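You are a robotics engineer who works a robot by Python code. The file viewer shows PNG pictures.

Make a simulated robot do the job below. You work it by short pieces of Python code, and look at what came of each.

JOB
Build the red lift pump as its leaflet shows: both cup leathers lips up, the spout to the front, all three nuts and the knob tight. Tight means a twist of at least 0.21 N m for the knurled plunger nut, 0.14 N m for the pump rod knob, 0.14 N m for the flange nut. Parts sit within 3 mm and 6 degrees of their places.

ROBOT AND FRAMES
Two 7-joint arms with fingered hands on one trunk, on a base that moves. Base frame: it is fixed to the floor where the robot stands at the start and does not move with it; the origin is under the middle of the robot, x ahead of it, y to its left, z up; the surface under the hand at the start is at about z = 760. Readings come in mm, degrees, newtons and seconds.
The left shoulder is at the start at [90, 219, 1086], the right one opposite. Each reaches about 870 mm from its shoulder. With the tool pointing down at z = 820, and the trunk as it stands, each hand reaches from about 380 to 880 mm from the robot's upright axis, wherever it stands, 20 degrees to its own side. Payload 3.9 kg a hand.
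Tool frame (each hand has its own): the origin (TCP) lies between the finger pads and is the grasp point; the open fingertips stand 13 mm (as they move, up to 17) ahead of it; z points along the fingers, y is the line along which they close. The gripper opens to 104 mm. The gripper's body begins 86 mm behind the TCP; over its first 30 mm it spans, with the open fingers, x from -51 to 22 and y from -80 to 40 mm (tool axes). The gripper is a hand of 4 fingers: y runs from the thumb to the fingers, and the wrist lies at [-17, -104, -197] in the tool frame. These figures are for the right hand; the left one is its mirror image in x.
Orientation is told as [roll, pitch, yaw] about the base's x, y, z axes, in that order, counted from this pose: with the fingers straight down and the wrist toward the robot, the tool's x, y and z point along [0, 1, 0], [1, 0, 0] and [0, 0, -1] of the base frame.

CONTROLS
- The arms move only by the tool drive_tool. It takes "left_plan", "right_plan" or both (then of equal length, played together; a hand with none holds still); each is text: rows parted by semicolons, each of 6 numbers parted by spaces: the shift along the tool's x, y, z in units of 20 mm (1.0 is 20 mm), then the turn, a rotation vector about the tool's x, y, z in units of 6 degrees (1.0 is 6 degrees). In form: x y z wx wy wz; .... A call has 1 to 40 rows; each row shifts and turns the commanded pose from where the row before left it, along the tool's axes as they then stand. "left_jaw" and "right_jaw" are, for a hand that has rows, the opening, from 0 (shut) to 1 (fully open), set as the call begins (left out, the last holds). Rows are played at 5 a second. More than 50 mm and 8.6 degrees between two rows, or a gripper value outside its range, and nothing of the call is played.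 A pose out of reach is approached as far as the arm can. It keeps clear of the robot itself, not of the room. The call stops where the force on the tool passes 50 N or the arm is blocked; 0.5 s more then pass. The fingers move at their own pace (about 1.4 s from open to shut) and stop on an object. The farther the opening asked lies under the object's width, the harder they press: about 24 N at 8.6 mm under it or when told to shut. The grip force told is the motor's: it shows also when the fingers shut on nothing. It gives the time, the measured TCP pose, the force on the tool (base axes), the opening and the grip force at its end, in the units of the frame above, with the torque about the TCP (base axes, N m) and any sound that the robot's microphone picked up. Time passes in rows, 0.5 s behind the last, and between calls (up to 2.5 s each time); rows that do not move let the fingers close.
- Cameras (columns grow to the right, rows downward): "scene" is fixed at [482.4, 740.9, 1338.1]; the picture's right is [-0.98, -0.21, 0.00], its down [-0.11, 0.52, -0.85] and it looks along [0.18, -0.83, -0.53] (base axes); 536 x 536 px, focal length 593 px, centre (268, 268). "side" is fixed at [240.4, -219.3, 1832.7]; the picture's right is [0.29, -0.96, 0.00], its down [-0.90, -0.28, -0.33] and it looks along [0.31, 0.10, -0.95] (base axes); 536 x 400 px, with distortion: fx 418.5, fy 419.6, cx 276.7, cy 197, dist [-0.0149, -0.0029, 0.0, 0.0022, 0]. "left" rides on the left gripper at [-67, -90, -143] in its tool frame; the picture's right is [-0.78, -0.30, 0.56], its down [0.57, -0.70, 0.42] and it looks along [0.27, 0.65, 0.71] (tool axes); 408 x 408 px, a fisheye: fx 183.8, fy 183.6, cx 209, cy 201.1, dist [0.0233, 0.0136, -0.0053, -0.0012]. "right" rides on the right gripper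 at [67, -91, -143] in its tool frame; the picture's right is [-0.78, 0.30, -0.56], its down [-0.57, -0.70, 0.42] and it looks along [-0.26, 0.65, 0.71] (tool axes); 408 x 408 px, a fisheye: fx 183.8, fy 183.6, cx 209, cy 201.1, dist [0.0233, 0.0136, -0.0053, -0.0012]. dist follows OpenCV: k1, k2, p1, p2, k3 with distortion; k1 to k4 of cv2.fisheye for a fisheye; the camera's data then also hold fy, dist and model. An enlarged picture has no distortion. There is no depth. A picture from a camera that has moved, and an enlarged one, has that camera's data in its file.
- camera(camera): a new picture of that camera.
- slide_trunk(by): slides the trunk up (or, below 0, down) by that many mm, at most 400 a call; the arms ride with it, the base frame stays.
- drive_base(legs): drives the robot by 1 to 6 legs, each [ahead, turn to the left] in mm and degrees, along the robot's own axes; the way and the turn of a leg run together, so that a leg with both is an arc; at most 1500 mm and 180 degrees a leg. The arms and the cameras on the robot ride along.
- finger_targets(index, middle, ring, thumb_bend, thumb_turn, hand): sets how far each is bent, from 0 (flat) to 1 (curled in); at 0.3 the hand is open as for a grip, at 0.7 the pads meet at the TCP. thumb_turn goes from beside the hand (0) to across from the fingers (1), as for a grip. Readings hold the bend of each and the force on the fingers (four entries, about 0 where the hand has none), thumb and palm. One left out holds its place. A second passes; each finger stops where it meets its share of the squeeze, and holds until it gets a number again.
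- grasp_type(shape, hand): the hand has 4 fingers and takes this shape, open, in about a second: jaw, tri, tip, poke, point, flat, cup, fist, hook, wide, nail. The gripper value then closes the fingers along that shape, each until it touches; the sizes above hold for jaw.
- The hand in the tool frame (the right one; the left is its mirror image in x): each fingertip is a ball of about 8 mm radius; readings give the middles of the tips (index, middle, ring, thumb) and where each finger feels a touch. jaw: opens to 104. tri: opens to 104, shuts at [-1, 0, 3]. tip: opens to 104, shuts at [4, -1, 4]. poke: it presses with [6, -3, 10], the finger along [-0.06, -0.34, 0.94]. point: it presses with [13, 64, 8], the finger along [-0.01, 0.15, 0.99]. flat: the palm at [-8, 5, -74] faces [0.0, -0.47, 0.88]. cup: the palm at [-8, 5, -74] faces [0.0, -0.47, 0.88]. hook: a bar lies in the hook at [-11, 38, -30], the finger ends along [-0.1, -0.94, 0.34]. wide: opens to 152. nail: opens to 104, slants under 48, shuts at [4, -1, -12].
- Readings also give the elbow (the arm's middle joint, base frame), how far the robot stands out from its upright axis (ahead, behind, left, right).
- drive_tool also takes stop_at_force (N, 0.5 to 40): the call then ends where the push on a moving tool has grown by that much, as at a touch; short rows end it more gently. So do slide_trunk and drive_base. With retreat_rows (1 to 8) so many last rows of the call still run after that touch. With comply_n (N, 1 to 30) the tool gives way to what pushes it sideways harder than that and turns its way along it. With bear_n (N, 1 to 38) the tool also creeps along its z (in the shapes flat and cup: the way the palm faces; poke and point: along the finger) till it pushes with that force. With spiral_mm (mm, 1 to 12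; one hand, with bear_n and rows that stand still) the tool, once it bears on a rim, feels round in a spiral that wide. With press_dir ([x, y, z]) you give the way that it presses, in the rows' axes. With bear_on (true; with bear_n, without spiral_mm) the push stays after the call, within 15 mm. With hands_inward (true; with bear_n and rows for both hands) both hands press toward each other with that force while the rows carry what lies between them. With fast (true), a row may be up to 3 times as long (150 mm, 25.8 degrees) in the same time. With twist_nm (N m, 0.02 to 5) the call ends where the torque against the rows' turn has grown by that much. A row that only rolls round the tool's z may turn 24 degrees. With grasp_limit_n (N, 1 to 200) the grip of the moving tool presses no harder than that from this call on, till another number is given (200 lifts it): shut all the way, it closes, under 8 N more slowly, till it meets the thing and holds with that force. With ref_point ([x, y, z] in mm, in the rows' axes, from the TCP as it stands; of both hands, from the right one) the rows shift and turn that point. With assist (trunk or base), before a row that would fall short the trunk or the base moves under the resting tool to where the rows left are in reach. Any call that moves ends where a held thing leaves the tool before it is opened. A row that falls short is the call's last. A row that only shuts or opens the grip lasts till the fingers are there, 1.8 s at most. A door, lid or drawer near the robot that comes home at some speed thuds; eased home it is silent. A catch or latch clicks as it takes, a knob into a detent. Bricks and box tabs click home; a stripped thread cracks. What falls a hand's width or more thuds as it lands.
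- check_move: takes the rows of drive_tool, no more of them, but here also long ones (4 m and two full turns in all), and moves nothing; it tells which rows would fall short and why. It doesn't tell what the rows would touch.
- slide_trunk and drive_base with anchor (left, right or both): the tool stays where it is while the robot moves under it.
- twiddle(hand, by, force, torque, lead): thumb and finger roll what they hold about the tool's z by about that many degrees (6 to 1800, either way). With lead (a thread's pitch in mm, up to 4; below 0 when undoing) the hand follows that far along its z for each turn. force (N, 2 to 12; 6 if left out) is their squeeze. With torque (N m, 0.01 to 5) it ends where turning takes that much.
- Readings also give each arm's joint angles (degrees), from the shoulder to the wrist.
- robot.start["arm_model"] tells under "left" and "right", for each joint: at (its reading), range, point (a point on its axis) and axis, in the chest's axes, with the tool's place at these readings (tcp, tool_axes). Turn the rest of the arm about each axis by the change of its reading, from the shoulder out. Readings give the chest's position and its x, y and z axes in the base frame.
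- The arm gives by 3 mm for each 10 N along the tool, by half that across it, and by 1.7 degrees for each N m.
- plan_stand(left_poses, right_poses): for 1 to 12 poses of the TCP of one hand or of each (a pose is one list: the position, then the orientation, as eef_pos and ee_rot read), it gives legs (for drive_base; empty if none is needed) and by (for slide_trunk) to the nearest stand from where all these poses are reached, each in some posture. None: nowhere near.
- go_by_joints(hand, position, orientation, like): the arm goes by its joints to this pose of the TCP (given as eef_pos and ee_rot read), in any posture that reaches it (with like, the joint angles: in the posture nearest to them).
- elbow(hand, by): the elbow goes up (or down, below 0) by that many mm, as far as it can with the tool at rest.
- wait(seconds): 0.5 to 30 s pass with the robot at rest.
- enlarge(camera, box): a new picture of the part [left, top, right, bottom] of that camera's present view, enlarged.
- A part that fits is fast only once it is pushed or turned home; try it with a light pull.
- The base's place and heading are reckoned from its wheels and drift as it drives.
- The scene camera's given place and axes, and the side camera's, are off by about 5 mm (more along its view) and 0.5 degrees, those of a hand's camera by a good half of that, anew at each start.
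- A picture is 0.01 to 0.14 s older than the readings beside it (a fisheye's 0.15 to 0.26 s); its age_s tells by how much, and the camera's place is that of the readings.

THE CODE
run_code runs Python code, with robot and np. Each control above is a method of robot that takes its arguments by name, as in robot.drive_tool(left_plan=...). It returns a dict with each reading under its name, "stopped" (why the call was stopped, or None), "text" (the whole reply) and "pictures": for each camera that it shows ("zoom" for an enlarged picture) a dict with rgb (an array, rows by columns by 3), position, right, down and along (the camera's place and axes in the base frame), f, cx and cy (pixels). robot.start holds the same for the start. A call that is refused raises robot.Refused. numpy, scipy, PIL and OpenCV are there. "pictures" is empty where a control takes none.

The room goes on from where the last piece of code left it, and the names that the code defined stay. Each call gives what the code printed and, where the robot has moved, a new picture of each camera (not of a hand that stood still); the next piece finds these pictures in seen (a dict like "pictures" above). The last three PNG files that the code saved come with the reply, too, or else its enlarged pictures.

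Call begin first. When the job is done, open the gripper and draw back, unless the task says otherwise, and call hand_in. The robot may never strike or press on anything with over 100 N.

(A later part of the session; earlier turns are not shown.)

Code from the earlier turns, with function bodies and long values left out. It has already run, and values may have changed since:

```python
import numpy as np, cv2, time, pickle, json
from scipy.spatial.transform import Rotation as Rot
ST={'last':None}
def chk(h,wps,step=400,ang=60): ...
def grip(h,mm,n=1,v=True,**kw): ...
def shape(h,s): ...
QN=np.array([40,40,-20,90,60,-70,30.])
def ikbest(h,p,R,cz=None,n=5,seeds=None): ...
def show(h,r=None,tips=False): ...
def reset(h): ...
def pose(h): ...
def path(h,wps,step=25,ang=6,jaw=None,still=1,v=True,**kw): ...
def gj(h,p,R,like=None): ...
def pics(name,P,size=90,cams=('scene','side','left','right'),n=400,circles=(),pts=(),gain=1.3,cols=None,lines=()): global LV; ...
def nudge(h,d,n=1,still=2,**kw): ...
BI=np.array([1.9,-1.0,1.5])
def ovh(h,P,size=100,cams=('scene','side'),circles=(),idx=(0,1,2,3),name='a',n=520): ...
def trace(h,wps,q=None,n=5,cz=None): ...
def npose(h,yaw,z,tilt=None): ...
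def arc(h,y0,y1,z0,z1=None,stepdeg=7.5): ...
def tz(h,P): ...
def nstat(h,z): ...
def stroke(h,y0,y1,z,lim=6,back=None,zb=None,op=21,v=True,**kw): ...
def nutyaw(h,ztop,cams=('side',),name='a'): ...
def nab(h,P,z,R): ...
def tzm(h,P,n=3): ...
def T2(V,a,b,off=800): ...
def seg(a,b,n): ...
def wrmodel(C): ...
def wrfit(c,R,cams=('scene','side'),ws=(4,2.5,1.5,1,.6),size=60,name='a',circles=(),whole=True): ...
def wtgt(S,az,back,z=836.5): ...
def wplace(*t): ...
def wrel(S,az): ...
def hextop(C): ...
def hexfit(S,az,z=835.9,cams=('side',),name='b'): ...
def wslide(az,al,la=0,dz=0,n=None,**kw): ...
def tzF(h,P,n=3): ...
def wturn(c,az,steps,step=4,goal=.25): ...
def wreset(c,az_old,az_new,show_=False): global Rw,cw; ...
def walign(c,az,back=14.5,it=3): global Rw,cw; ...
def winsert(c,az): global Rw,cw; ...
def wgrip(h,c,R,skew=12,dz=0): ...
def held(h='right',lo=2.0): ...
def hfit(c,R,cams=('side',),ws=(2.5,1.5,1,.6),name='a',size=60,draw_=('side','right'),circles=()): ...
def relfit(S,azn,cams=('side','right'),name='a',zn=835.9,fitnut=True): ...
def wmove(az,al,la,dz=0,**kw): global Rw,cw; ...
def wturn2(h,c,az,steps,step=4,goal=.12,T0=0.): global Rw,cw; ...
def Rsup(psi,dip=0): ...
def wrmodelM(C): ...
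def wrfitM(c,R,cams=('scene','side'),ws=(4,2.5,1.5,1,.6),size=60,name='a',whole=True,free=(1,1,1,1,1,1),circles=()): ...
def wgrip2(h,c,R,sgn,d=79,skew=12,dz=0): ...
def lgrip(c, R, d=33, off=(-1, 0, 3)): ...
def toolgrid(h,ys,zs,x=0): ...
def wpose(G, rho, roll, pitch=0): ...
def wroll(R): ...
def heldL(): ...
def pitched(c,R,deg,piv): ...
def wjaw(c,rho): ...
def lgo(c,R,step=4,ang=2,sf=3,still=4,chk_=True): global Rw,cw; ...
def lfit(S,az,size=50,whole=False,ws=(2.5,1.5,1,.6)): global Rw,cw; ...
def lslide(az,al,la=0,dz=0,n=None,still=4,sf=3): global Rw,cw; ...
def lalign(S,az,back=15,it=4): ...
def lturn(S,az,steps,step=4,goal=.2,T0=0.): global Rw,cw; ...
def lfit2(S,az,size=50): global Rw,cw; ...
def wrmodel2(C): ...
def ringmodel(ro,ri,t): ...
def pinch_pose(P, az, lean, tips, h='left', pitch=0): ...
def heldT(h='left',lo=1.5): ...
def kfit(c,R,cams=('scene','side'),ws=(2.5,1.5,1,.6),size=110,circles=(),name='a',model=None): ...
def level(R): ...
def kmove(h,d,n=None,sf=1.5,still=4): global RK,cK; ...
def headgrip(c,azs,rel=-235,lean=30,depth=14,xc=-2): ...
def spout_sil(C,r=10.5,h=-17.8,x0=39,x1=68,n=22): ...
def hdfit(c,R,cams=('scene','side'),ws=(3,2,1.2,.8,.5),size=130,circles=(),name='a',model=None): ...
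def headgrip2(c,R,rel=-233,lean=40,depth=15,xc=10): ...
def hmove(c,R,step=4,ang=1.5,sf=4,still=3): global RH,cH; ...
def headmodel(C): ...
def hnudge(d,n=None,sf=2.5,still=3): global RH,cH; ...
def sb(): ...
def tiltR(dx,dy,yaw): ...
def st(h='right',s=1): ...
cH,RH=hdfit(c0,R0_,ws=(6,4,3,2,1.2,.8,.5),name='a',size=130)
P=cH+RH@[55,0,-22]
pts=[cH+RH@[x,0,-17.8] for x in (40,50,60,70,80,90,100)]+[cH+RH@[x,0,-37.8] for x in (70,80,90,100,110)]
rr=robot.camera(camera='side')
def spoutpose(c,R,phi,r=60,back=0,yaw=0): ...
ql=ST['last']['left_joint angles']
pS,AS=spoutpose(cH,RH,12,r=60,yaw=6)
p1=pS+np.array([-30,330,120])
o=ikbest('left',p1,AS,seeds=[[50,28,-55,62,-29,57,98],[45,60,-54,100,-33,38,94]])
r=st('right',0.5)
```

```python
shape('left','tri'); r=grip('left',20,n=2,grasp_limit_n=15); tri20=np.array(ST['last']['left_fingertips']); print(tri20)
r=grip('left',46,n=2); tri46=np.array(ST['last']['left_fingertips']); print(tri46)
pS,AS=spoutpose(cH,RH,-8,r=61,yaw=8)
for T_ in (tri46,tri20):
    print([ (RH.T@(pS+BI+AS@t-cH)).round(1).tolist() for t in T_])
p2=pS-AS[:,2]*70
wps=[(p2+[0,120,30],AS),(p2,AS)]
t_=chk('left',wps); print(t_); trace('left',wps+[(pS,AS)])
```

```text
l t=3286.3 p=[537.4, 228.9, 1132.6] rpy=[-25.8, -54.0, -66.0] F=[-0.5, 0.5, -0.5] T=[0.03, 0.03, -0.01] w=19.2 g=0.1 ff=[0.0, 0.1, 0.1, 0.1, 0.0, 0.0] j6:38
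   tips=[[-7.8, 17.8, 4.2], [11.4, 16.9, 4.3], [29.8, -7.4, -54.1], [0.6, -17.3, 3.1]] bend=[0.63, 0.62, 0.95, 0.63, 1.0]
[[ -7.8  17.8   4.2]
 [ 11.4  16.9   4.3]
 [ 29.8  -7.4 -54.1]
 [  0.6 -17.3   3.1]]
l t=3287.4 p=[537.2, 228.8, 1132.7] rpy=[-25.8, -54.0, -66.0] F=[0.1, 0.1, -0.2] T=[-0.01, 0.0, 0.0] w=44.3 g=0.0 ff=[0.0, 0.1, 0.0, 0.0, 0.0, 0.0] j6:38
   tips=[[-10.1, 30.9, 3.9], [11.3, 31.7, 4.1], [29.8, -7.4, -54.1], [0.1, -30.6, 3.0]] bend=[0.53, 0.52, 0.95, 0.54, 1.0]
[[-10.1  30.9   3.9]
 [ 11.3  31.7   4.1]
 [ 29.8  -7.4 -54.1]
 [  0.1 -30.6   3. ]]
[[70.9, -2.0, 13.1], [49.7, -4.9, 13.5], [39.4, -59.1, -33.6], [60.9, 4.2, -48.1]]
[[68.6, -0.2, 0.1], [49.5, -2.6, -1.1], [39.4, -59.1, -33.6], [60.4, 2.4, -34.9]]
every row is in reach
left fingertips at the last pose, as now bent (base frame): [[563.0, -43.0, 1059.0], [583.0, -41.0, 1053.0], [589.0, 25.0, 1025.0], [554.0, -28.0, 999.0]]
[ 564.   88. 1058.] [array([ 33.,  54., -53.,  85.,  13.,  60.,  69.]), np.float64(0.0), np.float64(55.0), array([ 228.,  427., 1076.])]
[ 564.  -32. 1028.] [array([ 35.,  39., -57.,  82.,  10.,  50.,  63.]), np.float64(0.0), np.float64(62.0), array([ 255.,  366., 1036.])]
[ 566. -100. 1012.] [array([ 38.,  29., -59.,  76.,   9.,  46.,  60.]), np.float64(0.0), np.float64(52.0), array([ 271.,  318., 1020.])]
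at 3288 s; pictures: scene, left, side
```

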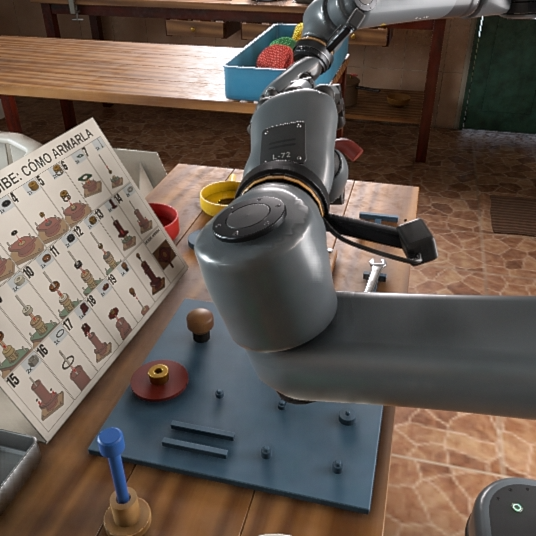

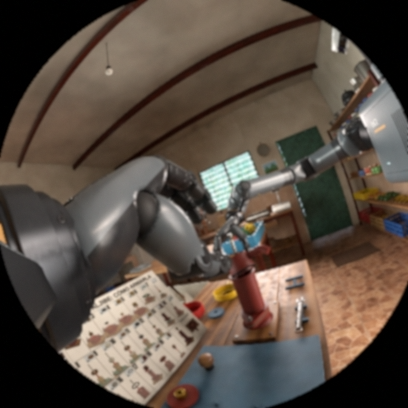

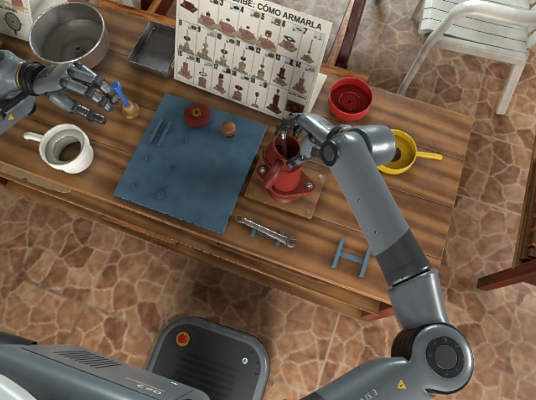

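```python
pS,AS=spoutpose(cH,RH,-8,r=61,yaw=8,back=-2)
r=path('left',wps,step=30,ang=5,jaw=40/104,still=1)
r=path('left',[(pS-AS[:,2]*25,AS)],step=10,still=3,stop_at_force=4)
ovh('left',cH+RH@[55,-10,-20],size=150,cams=('scene','side','left','right'),n=480,idx=(0,1,3))
print(ST['last']['right_finger forces'])
```

```text
l t=3290.4 p=[563.7, -31.7, 1028.4] rpy=[-51.2, -68.6, -35.9] F=[-0.9, 0.4, 0.6] T=[0.02, 0.03, 0.01] w=40.0 g=0.1 ff=[0.0, 0.0, 0.0, 0.1, 0.0, 0.0] j2:60
l t=3293.4 p=[565.6, -77.2, 1016.6] rpy=[-50.3, -68.3, -36.5] F=[-0.7, 0.3, -0.1] T=[-0.04, 0.0, 0.0] w=40.0 g=0.0 ff=[0.0, 0.1, 0.0, 0.0, 0.0, 0.1] j2:54
[8.3, 3.9, 0.2, 0.0, 21.1, 0.1]
at 3294 s; pictures: scene, left, side, a.png
```

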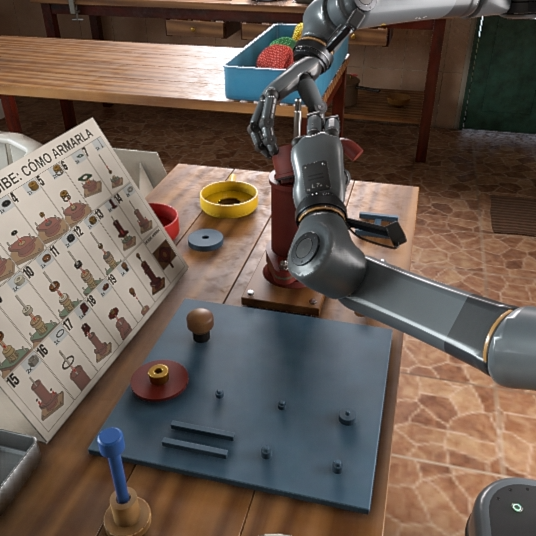

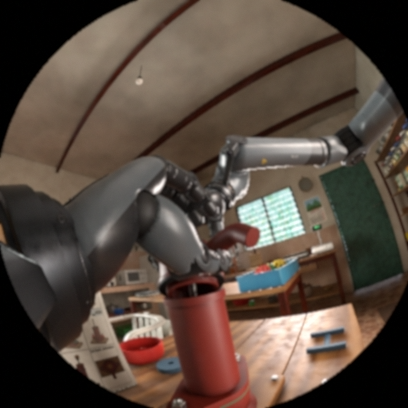

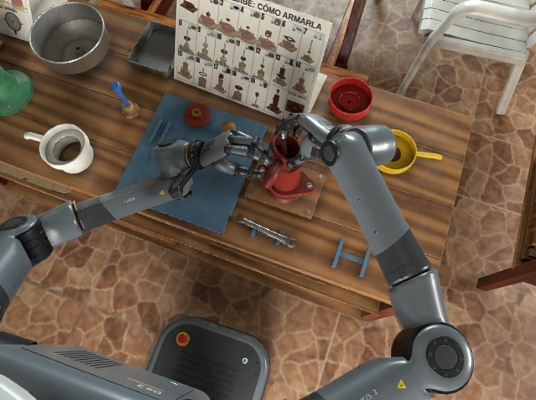

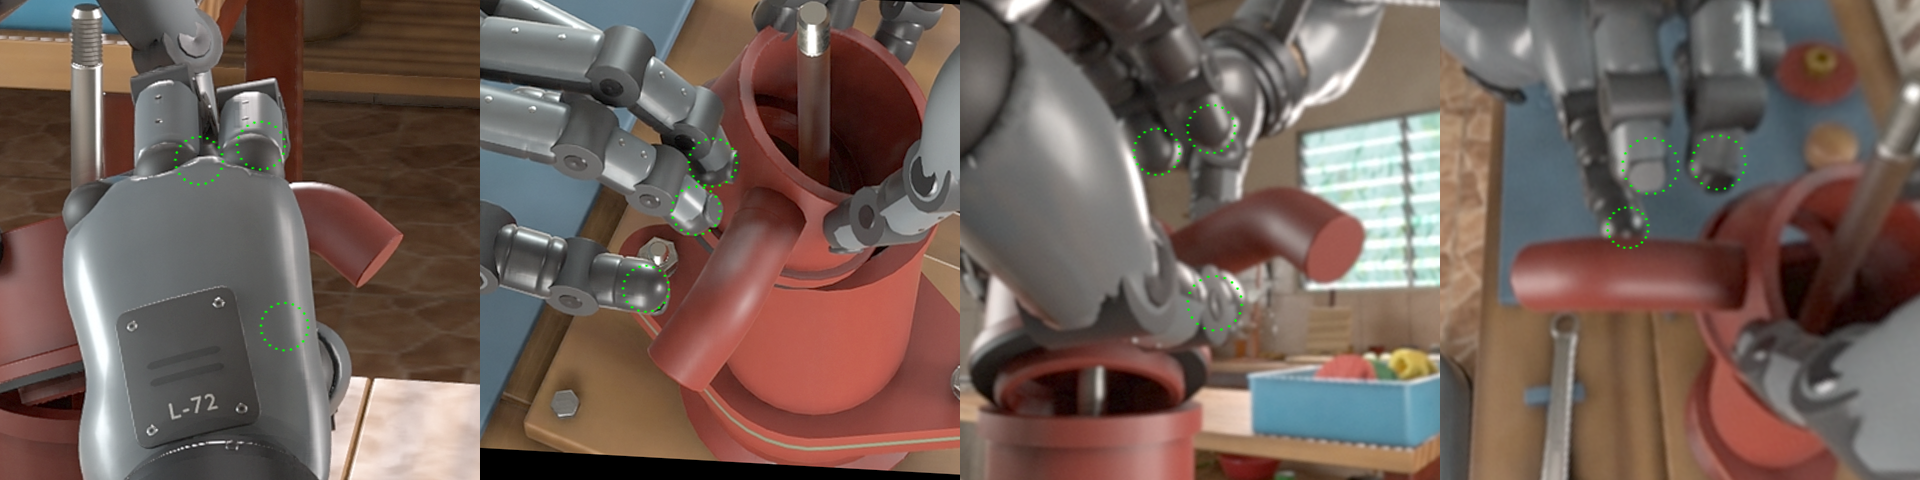

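```python
r=path('left',[(pS,AS)],step=8,still=3,stop_at_force=3)
ovh('left',cH+RH@[55,-10,-20],size=130,cams=('side','left','right'),n=600,idx=(0,1,3),name='a')
r=grip('left',0,n=4,grasp_limit_n=15)
r=st('left',0.5); print(r['right_finger forces'],r['right_mean force'],r['right_fingertips'])
ovh('left',cH+RH@[30,-10,-25],size=150,cams=('side','left','right'),n=600,idx=(0,1,3),name='b')
```

```text
l t=3295.4 p=[564.3, -102.2, 1011.2] rpy=[-50.3, -68.3, -36.5] F=[-0.9, -0.1, 0.4] T=[0.01, 0.0, 0.0] w=40.0 g=0.0 ff=[0.1, 0.0, 0.0, 0.1, 0.0, 0.0] j2:51
l t=3297.9 p=[561.2, -110.6, 1013.9] rpy=[-48.3, -68.6, -38.6] F=[-6.9, -3.8, 5.6] T=[0.21, -0.13, 0.29] w=0.0 g=9.5 ff=[0.1, 0.0, 0.1, 0.1, 0.0, 0.1] j2:51
   tips=[[-7.8, 6.4, 4.1], [10.6, 1.7, 1.7], [30.5, -5.8, -55.5], [-1.9, -3.5, 0.9]] bend=[0.7, 0.72, 0.97, 0.73, 1.0]
F [-5.08, 0.0, 2.9] T [0.1, -0.02, 0.18] w 0.0 ff [0.1, 0.0, 0.1, 0.0, 0.0, 0.1] tips [[-9.0, 9.2, 5.9], [10.5, -5.0, -0.1], [29.4, -5.9, -61.2], [-2.9, 1.8, -2.3]] touch None p [562.5, -104.0, 1011.7] [-49.4, -68.6, -37.2] cmd [ 561.2 -110.6 1013.9]
[0.0, 0.9, 0.2, 0.0, 0.0, 0.0] [0.52, -16.27, 9.2] [[7.8, 9.1, -0.3], [-10.9, 16.7, 2.0], [-31.1, 26.1, 0.2], [-1.6, 10.5, -6.7]]
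at 3302 s; pictures: scene, right, left, side, a.png, b.png
```

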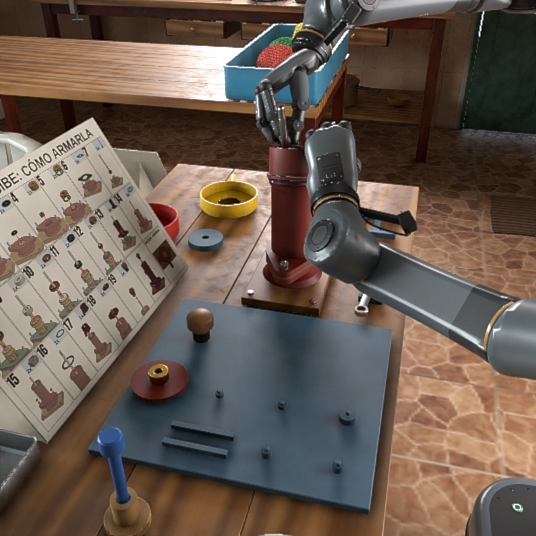

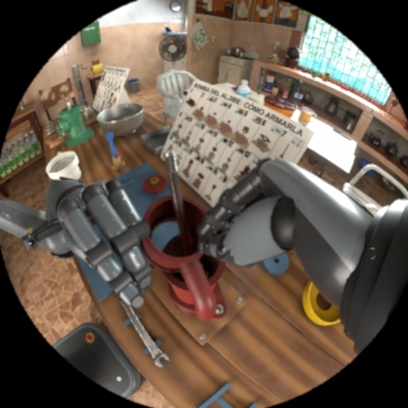

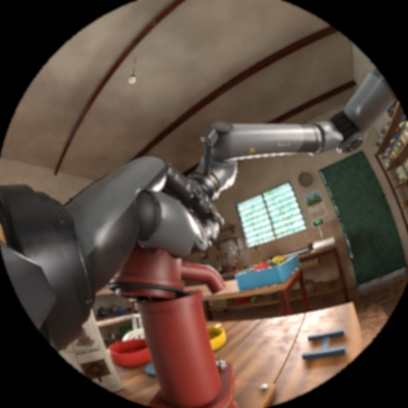

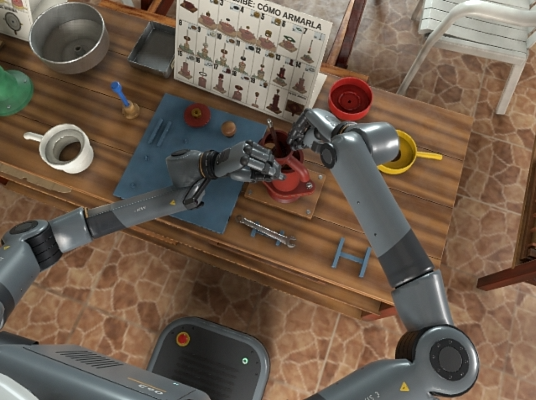

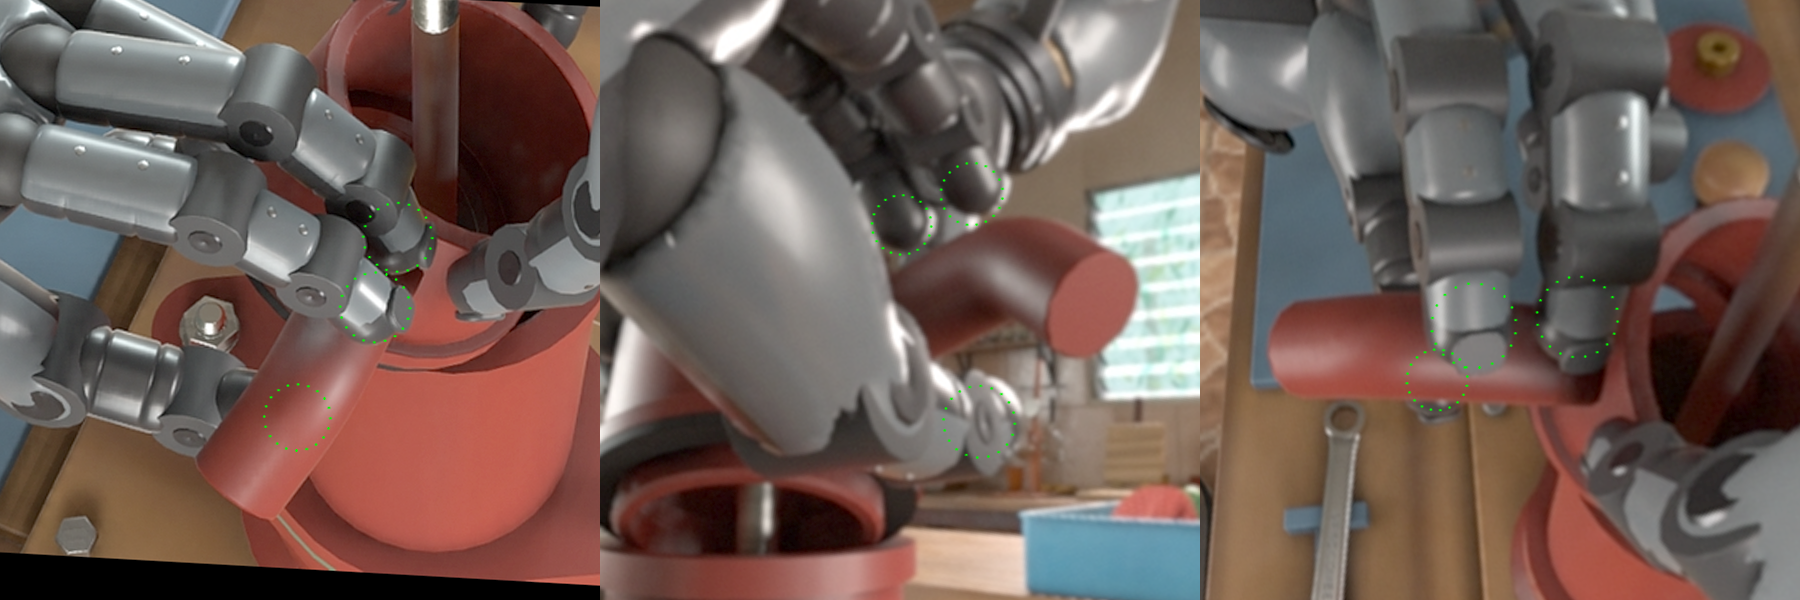

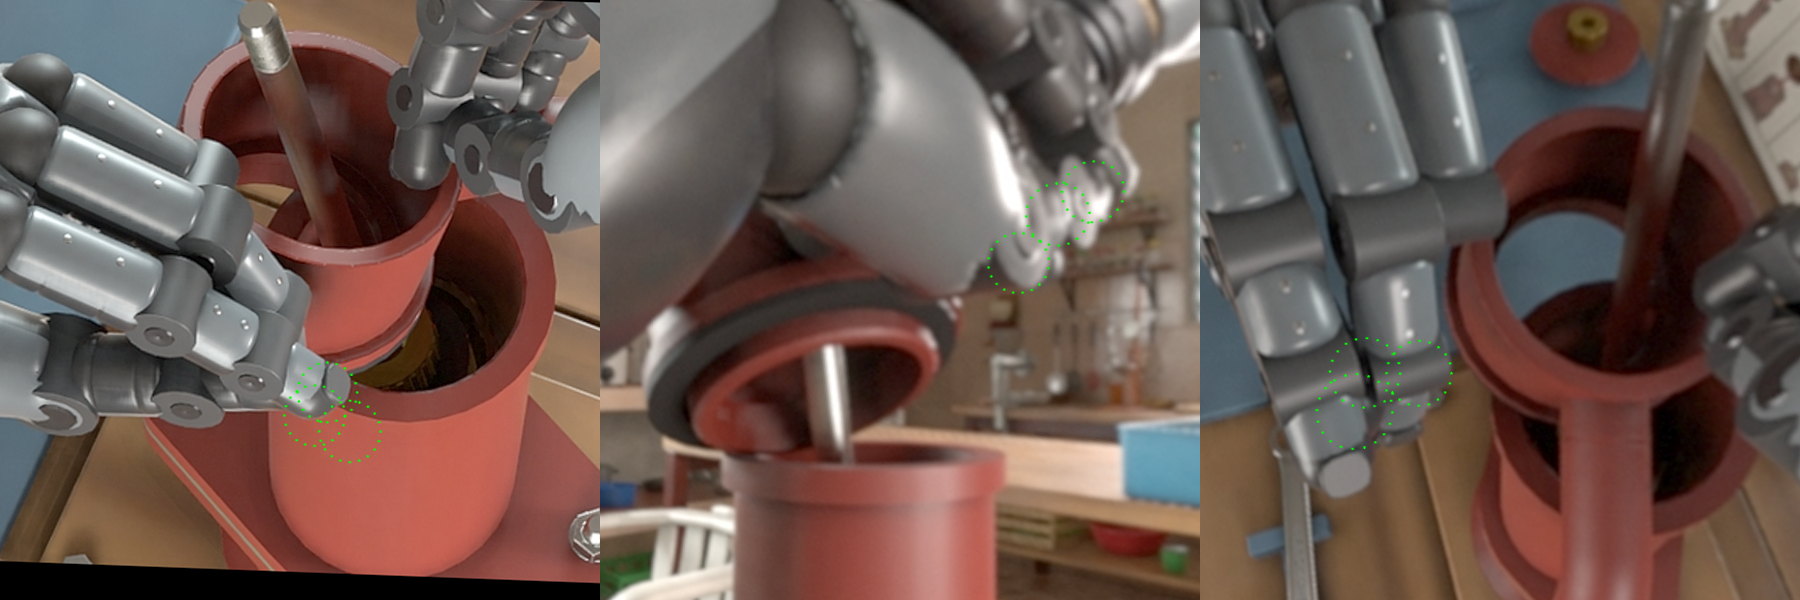

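```python
r=grip('left',45,n=1)
p,A=pose('left'); r=path('left',[(p+[-25,70,10],A)],step=25,still=1)
r=st('right',0.5); print(r['text'])
pics('a',[628,-105,990],size=190,cams=('scene','side','left','right'),n=480)
```

```text
l t=3307.0 p=[554.4, -113.7, 1012.9] rpy=[-46.4, -68.5, -38.9] F=[0.1, 0.2, -0.5] T=[0.01, -0.02, -0.01] w=42.8 g=0.0 ff=[0.0, 0.1, 0.0, 0.1, 0.0, 0.0] j2:51
   tips=[[-9.8, 30.4, 4.2], [10.6, 30.1, 4.2], [30.6, -7.4, -53.8], [-0.6, -31.1, 3.5]] bend=[0.53, 0.53, 0.95, 0.53, 1.0]
  >> stopped in row 4 (right hand): the held thing left the tool; the commanded pose is now the measured one
l t=3308.7 p=[529.1, -43.0, 1023.6] rpy=[-46.5, -68.4, -38.8] F=[0.1, -0.2, -0.3] T=[-0.01, 0.03, 0.03] w=42.8 g=0.1 ff=[0.0, 0.0, 0.0, 0.0, 0.0, 0.0] j4:54 STOP=stopped in row 4 (right hand): the held thing left the tool; the commanded pose is now the measured one
F [-0.86, -4.56, 2.56] T [0.09, 0.01, 0.0] w 0.0 ff [0.0, 0.3, 0.0, 0.1, 0.0, 0.0] tips [[5.9, -5.2, -0.5], [-10.7, -0.8, 0.1], [-30.5, 2.1, -1.3], [0.0, 20.7, -8.9]] touch [None, [-13.9, -0.9, 5.3], None, None] p [634.8, -123.6, 1006.3] [30.7, 1.2, 26.4] cmd [ 624.2 -115.4 1005.9]
clock: 3309.5
left_eef_pos: [528.8, -43.2, 1023.5]
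left_ee_rot: [-46.4, -68.3, -38.7]
left_contact_force: [0.0, 0.2, -0.7]
left_mean force: [0.13, 0.0, 0.07]
left_torque: [0.03, 0.0, 0.0]
left_gripper_width: 42.8
left_finger_force: 0.2
left_shape: tri
left_bend: [0.53, 0.53, 0.95, 0.53, 1.0]
left_finger forces: [0.1, 0.1, 0.1, 0.0, 0.1, 0.0]
left_fingertips: [[-9.8, 30.4, 4.2], [10.6, 30.1, 4.2], [30.6, -7.4, -53.8], [-0.6, -31.1, 3.5]]
left_joint angles: [28.1, 39.3, -52.7, 90.1, 4.0, 43.9, 62.2]
left_elbow: [227.0, 374.1, 1015.5]
right_eef_pos: [634.8, -123.6, 1006.3]
right_ee_rot: [30.7, 1.2, 26.4]
right_contact_force: [1.7, -1.7, 0.7]
right_mean force: [-0.86, -4.56, 2.56]
right_torque: [0.09, 0.01, 0.0]
right_gripper_width: 0.0
right_finger_force: 23.9
right_shape: jaw
right_bend: [0.74, 0.73, 0.72, 0.75, 1.0]
right_finger forces: [0.0, 0.3, 0.0, 0.1, 0.0, 0.0]
right_fingertips: [[5.9, -5.2, -0.5], [-10.7, -0.8, 0.1], [-30.5, 2.1, -1.3], [0.0, 20.7, -8.9]]
right_touch: [-, [-13.9, -0.9, 5.3], -, -]
right_joint angles: [62.2, 64.3, -59.6, 94.7, 104.3, -46.5, 18.3]
right_elbow: [285.1, -432.6, 1198.7]
trunk travel left (down, up): [-667.0, 273.0]
robot x, y, heading: [-1.3, -0.2, -0.3]
stands out: [706.0, 235.0, 453.0, 502.0]
chest position: [-0.9, -1.0, 1213.5]
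chest axes: [[1.0, -0.0037, 0.0003], [0.0037, 1.0, 0.0009], [-0.0003, -0.0009, 1.0]]
stops so far: 2, the hardest at 79 N
at 3313 s; pictures: scene, right, left, side, a.png
```

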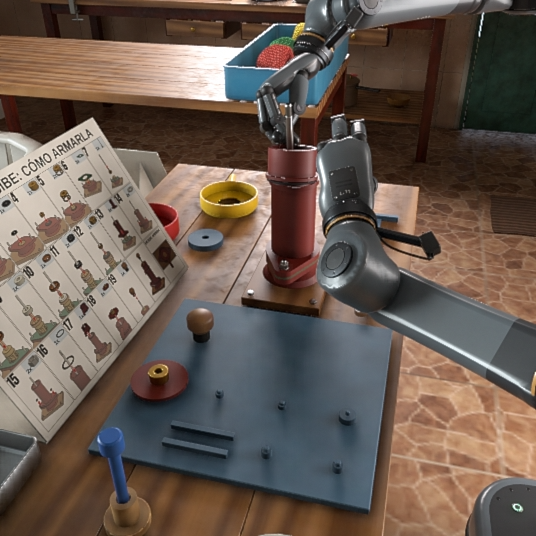

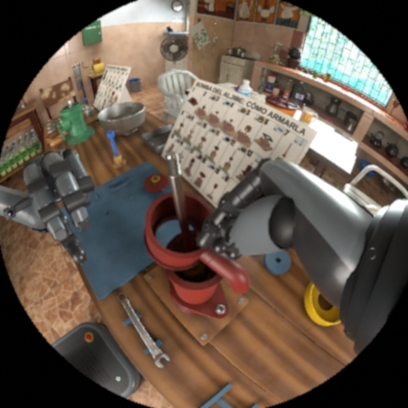

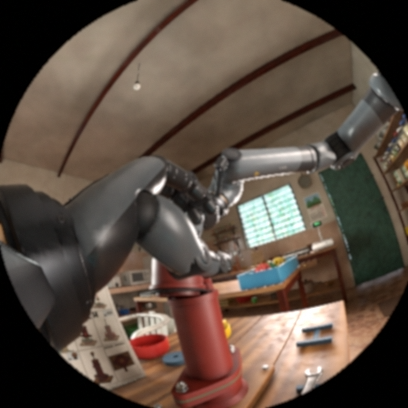

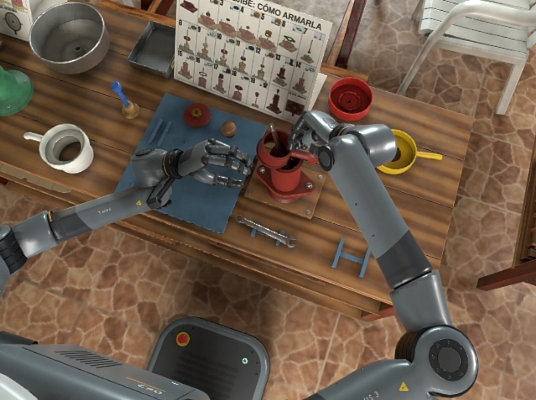

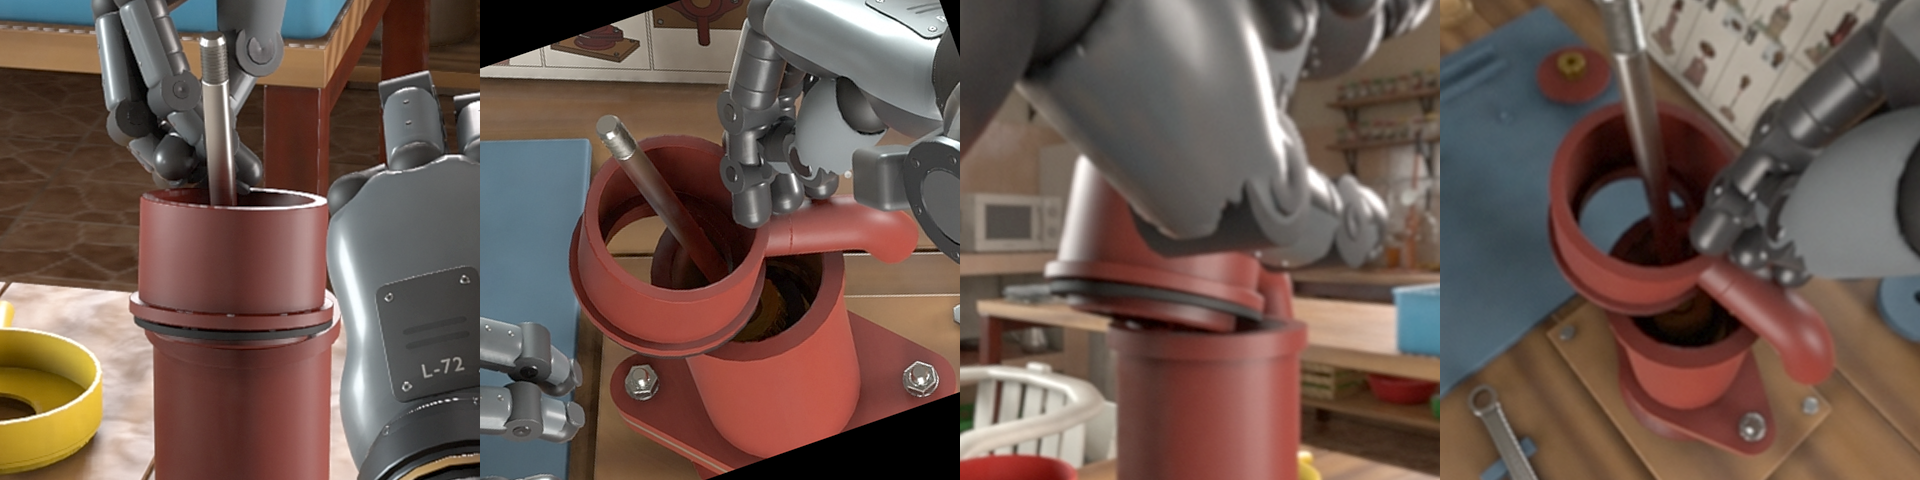

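```python
reset('right')
r=nudge('right',[0,-20,36],n=3,still=0); show('right',r) if False else None
r=nudge('right',[0,-40,14],n=2,still=2,jaw=0.6)
r=st('right',0.5)
pics('a',[628,-105,990],size=190,cams=('scene','side','left','right'),n=480)
r=st('right',1)
pics('b',[628,-105,990],size=190,cams=('scene','side','left','right'),n=480)
```

```text
>> stopped in row 2 (right hand): the held thing left the tool; the commanded pose is now the measured one
F [-0.05, 0.03, -0.1] T [-0.01, 0.01, -0.01] w 61.9 ff [0.0, 0.0, 0.0, 0.1, 0.0, 0.0] tips [[10.0, 39.3, 4.5], [-11.2, 38.8, 3.9], [-32.7, 38.0, 0.9], [0.2, -40.3, 2.7]] touch None p [635.1, -161.1, 1021.1] [31.0, 1.2, 26.4] cmd [ 635.  -161.3 1021.1]
F [0.18, -0.24, -0.03] T [0.0, 0.01, -0.01] w 61.9 ff [0.1, 0.0, 0.1, 0.1, 0.0, 0.1] tips [[10.0, 39.3, 4.5], [-11.2, 38.8, 3.9], [-32.7, 38.0, 0.9], [0.2, -40.3, 2.7]] touch None p [635.1, -161.0, 1021.0] [31.0, 1.2, 26.4] cmd [ 635.  -161.3 1021.1]
at 3320 s; pictures: scene, right, side, a.png, b.png
```

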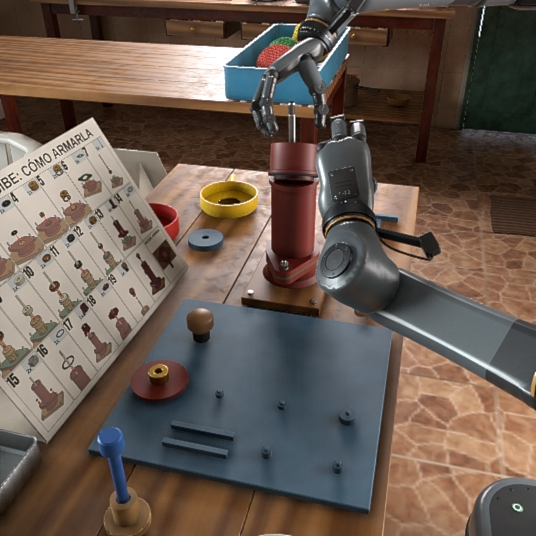

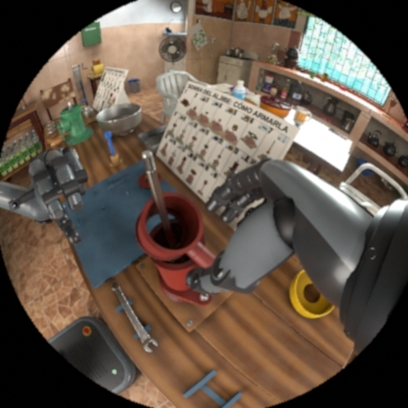

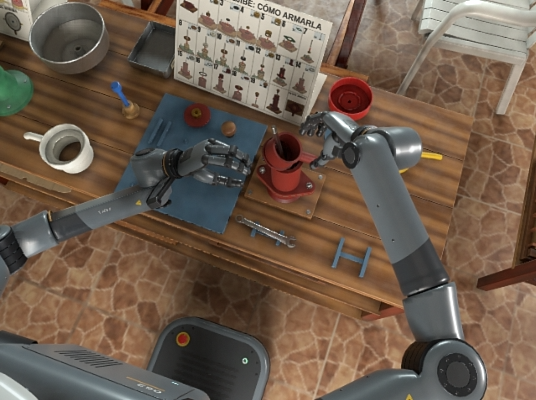

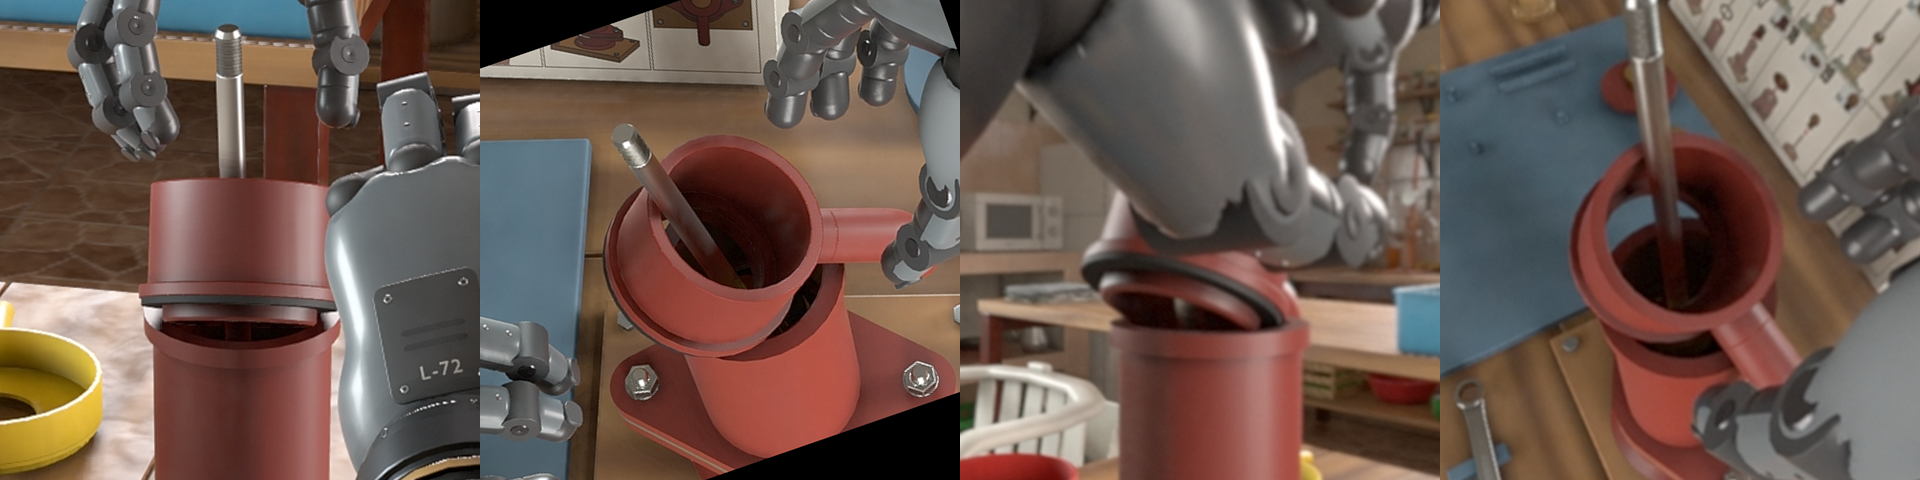

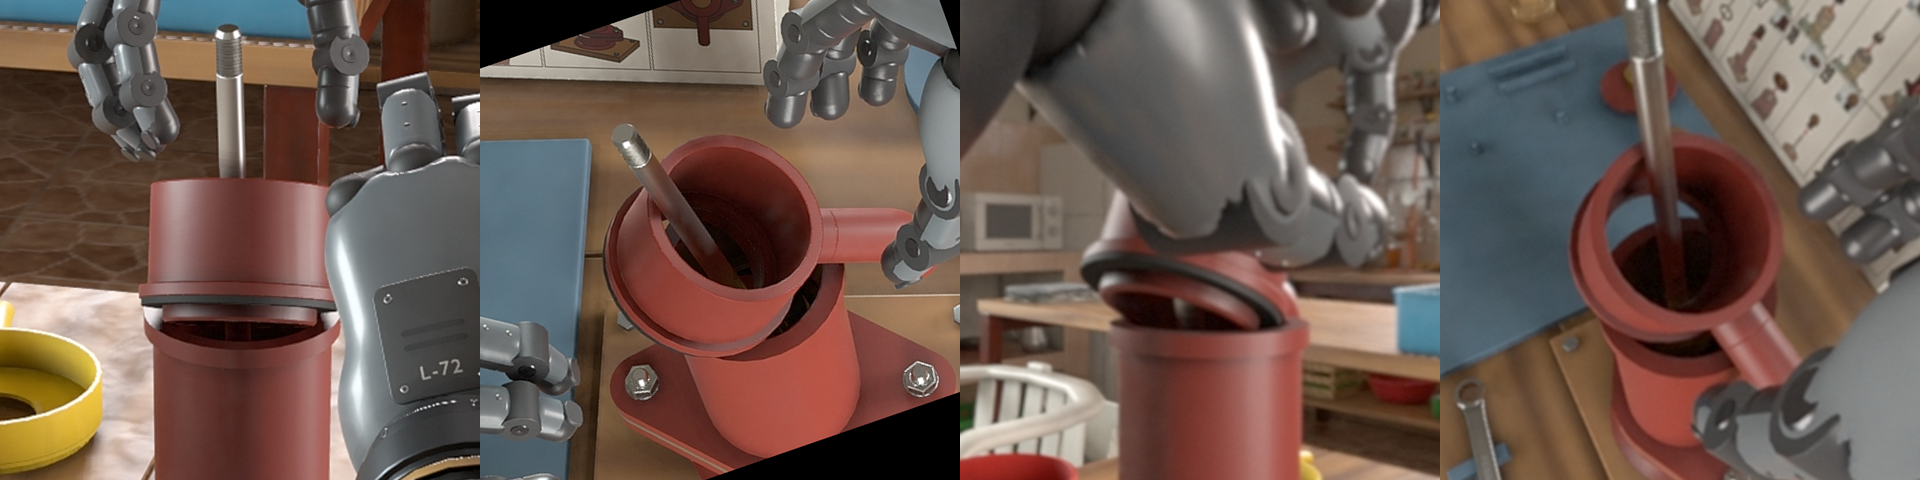

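```python
reset('left'); reset('right')
p,A=pose('left'); w_=[(p+[-80,30,0],A)]; t_=chk('left',w_); assert 'every row' in t_,t_
r=path('left',w_,step=25,still=1)
p,A=pose('right'); w_=[(p+[0,-15,30],A),(p+[0,-70,70],A)]; t_=chk('right',w_); assert 'every row' in t_,t_
r=path('right',w_,step=20,still=1)
cH,RH=hdfit(np.array([620,-112,1008.]),tiltR(0,-28,268),ws=(8,6,4,3,2,1.2,.8,.5),name='a',size=150); print(sb())
pics('b',[625,-100,970],size=110,cams=('scene','left'),n=800)
```

```text
l t=3322.0 p=[448.2, -14.4, 1022.6] rpy=[-46.7, -68.5, -38.7] F=[0.3, -0.3, 0.1] T=[-0.01, 0.02, 0.01] w=42.8 g=0.1 ff=[0.1, 0.0, 0.0, 0.0, 0.1, 0.1] j4:36
r t=3323.8 p=[636.1, -232.8, 1091.3] rpy=[31.0, 1.2, 26.4] F=[0.7, 0.1, 0.5] T=[0.01, 0.05, -0.01] w=61.9 g=0.2 ff=[0.0, 0.0, 0.1, 0.0, 0.0, 0.1] j5:46
fit c [ 629.03 -114.05 1007.71] tilt(dx,dy deg) [  3.14 -26.89] yaw -103.73 n 467 med 0.11
[626.13 -89.27 961.18]
at 3324 s; pictures: scene, right, left, side, a.png, b.png
```

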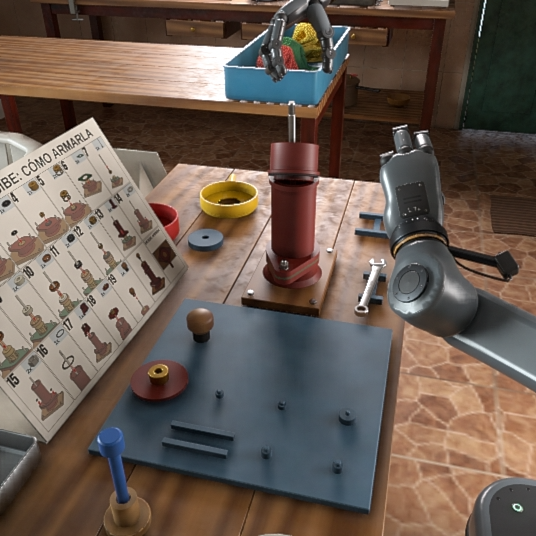

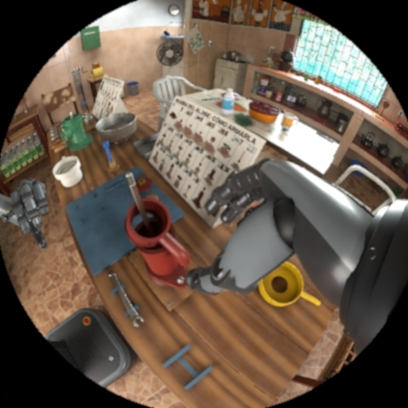

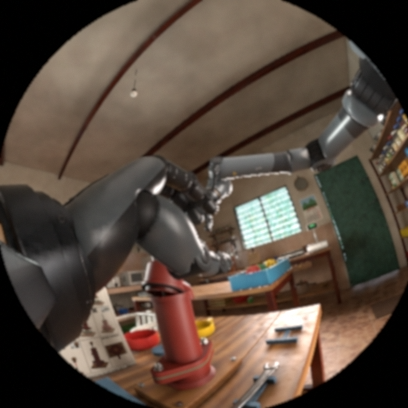

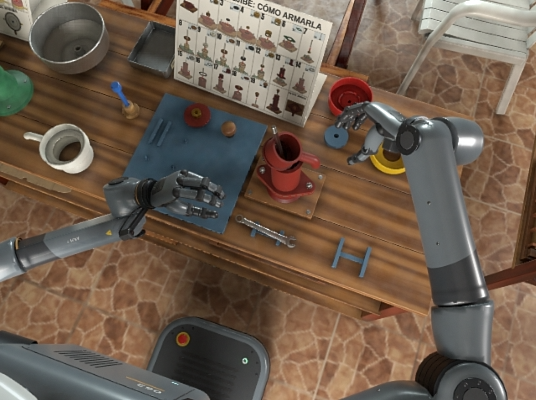

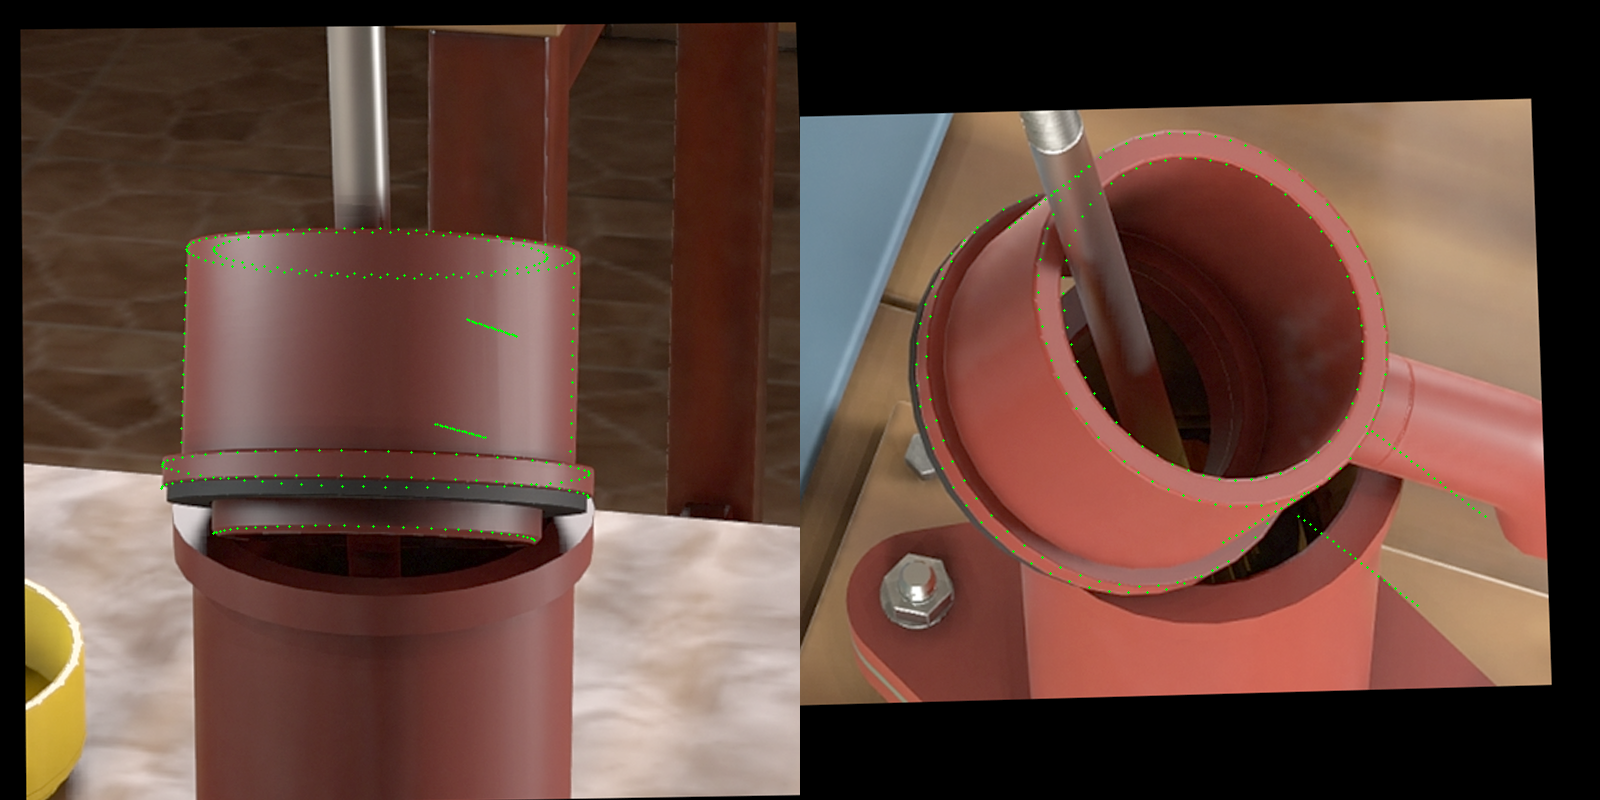

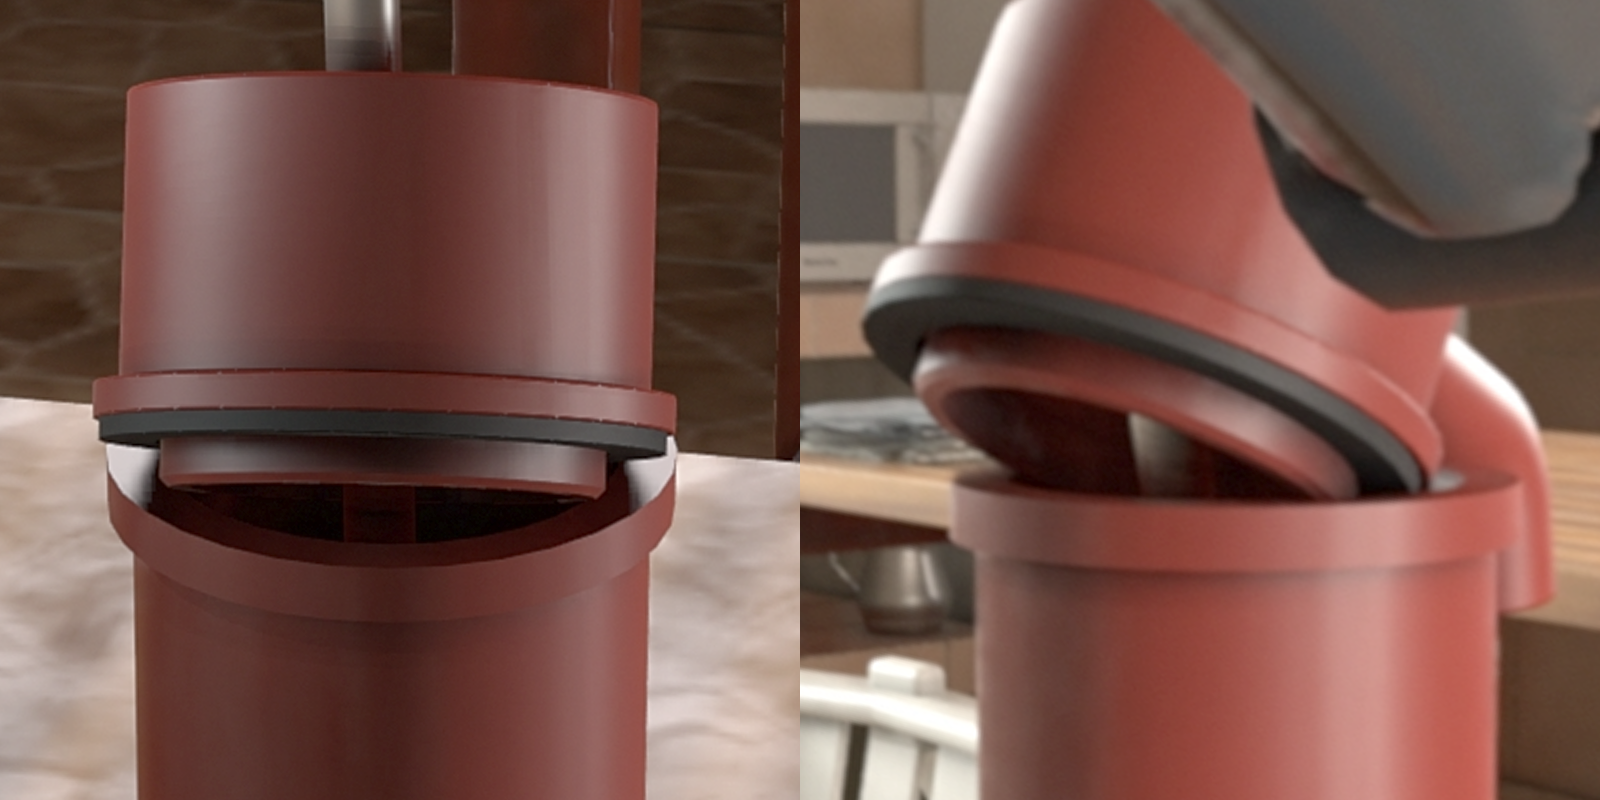

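```python
cH,RH=hdfit(cH,tiltR(3.1,-26.9,272),ws=(4,3,2,1.2,.8,.5),name='a',size=150); print(sb())
r=grip('left',0,n=2,grasp_limit_n=15); 
for i in range(3): r=st('left',0.5)
r=grip('left',45,n=1)
```

```text
fit c [ 628.83 -113.87 1008.69] tilt(dx,dy deg) [  2.87 -25.73] yaw -87.37 n 483 med 0.07
[626.19 -90.15 961.59]
l t=3325.9 p=[448.2, -15.0, 1024.0] rpy=[-46.7, -68.5, -38.8] F=[-0.4, -0.4, -0.2] T=[0.0, 0.0, 0.01] w=0.1 g=14.8 ff=[0.0, 0.0, 0.0, 0.0, 0.1, 0.1] j4:36
   tips=[[-7.3, 5.0, 3.4], [11.2, 2.2, 2.7], [29.5, -7.2, -56.3], [1.4, -5.5, 2.6]] bend=[0.7, 0.71, 0.97, 0.7, 1.0]
F [-0.01, -0.07, -0.34] T [0.0, -0.02, 0.04] w 0.1 ff [0.0, 0.0, 0.0, 0.1, 0.0, 0.1] tips [[-7.3, 5.0, 3.4], [11.2, 3.4, 2.0], [29.9, -6.5, -61.2], [1.0, -3.7, 1.9]] touch None p [448.2, -15.0, 1024.0] [-46.7, -68.5, -38.8] cmd [ 449.19  -13.59 1022.55]
F [0.48, 0.01, 0.18] T [0.01, -0.05, 0.0] w 0.1 ff [0.0, 0.0, 0.0, 0.0, 0.0, 0.1] tips [[-7.3, 5.0, 3.4], [11.2, 3.4, 2.0], [29.9, -5.5, -64.5], [1.0, -3.7, 1.9]] touch None p [448.2, -15.0, 1024.0] [-46.7, -68.5, -38.8] cmd [ 449.19  -13.59 1022.55]
F [-0.42, 0.08, 0.02] T [0.03, -0.02, -0.01] w 0.1 ff [0.0, 0.0, 0.0, 0.0, 0.0, 0.0] tips [[-7.3, 5.0, 3.4], [11.2, 3.4, 2.0], [30.1, -3.9, -63.5], [1.0, -3.7, 1.9]] touch None p [448.2, -15.0, 1024.0] [-46.7, -68.5, -38.8] cmd [ 449.19  -13.59 1022.55]
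l t=3328.7 p=[448.2, -15.0, 1024.0] rpy=[-46.7, -68.5, -38.8] F=[-0.3, -0.5, -0.4] T=[-0.01, 0.01, -0.01] w=42.1 g=0.1 ff=[0.0, 0.0, 0.0, 0.1, 0.1, 0.1] j4:36
   tips=[[-9.7, 30.0, 4.1], [11.2, 30.6, 3.8], [29.8, -6.3, -53.9], [-0.1, -31.2, 3.4]] bend=[0.52, 0.53, 0.95, 0.54, 1.0]
at 3329 s; pictures: scene, side, a.png
```

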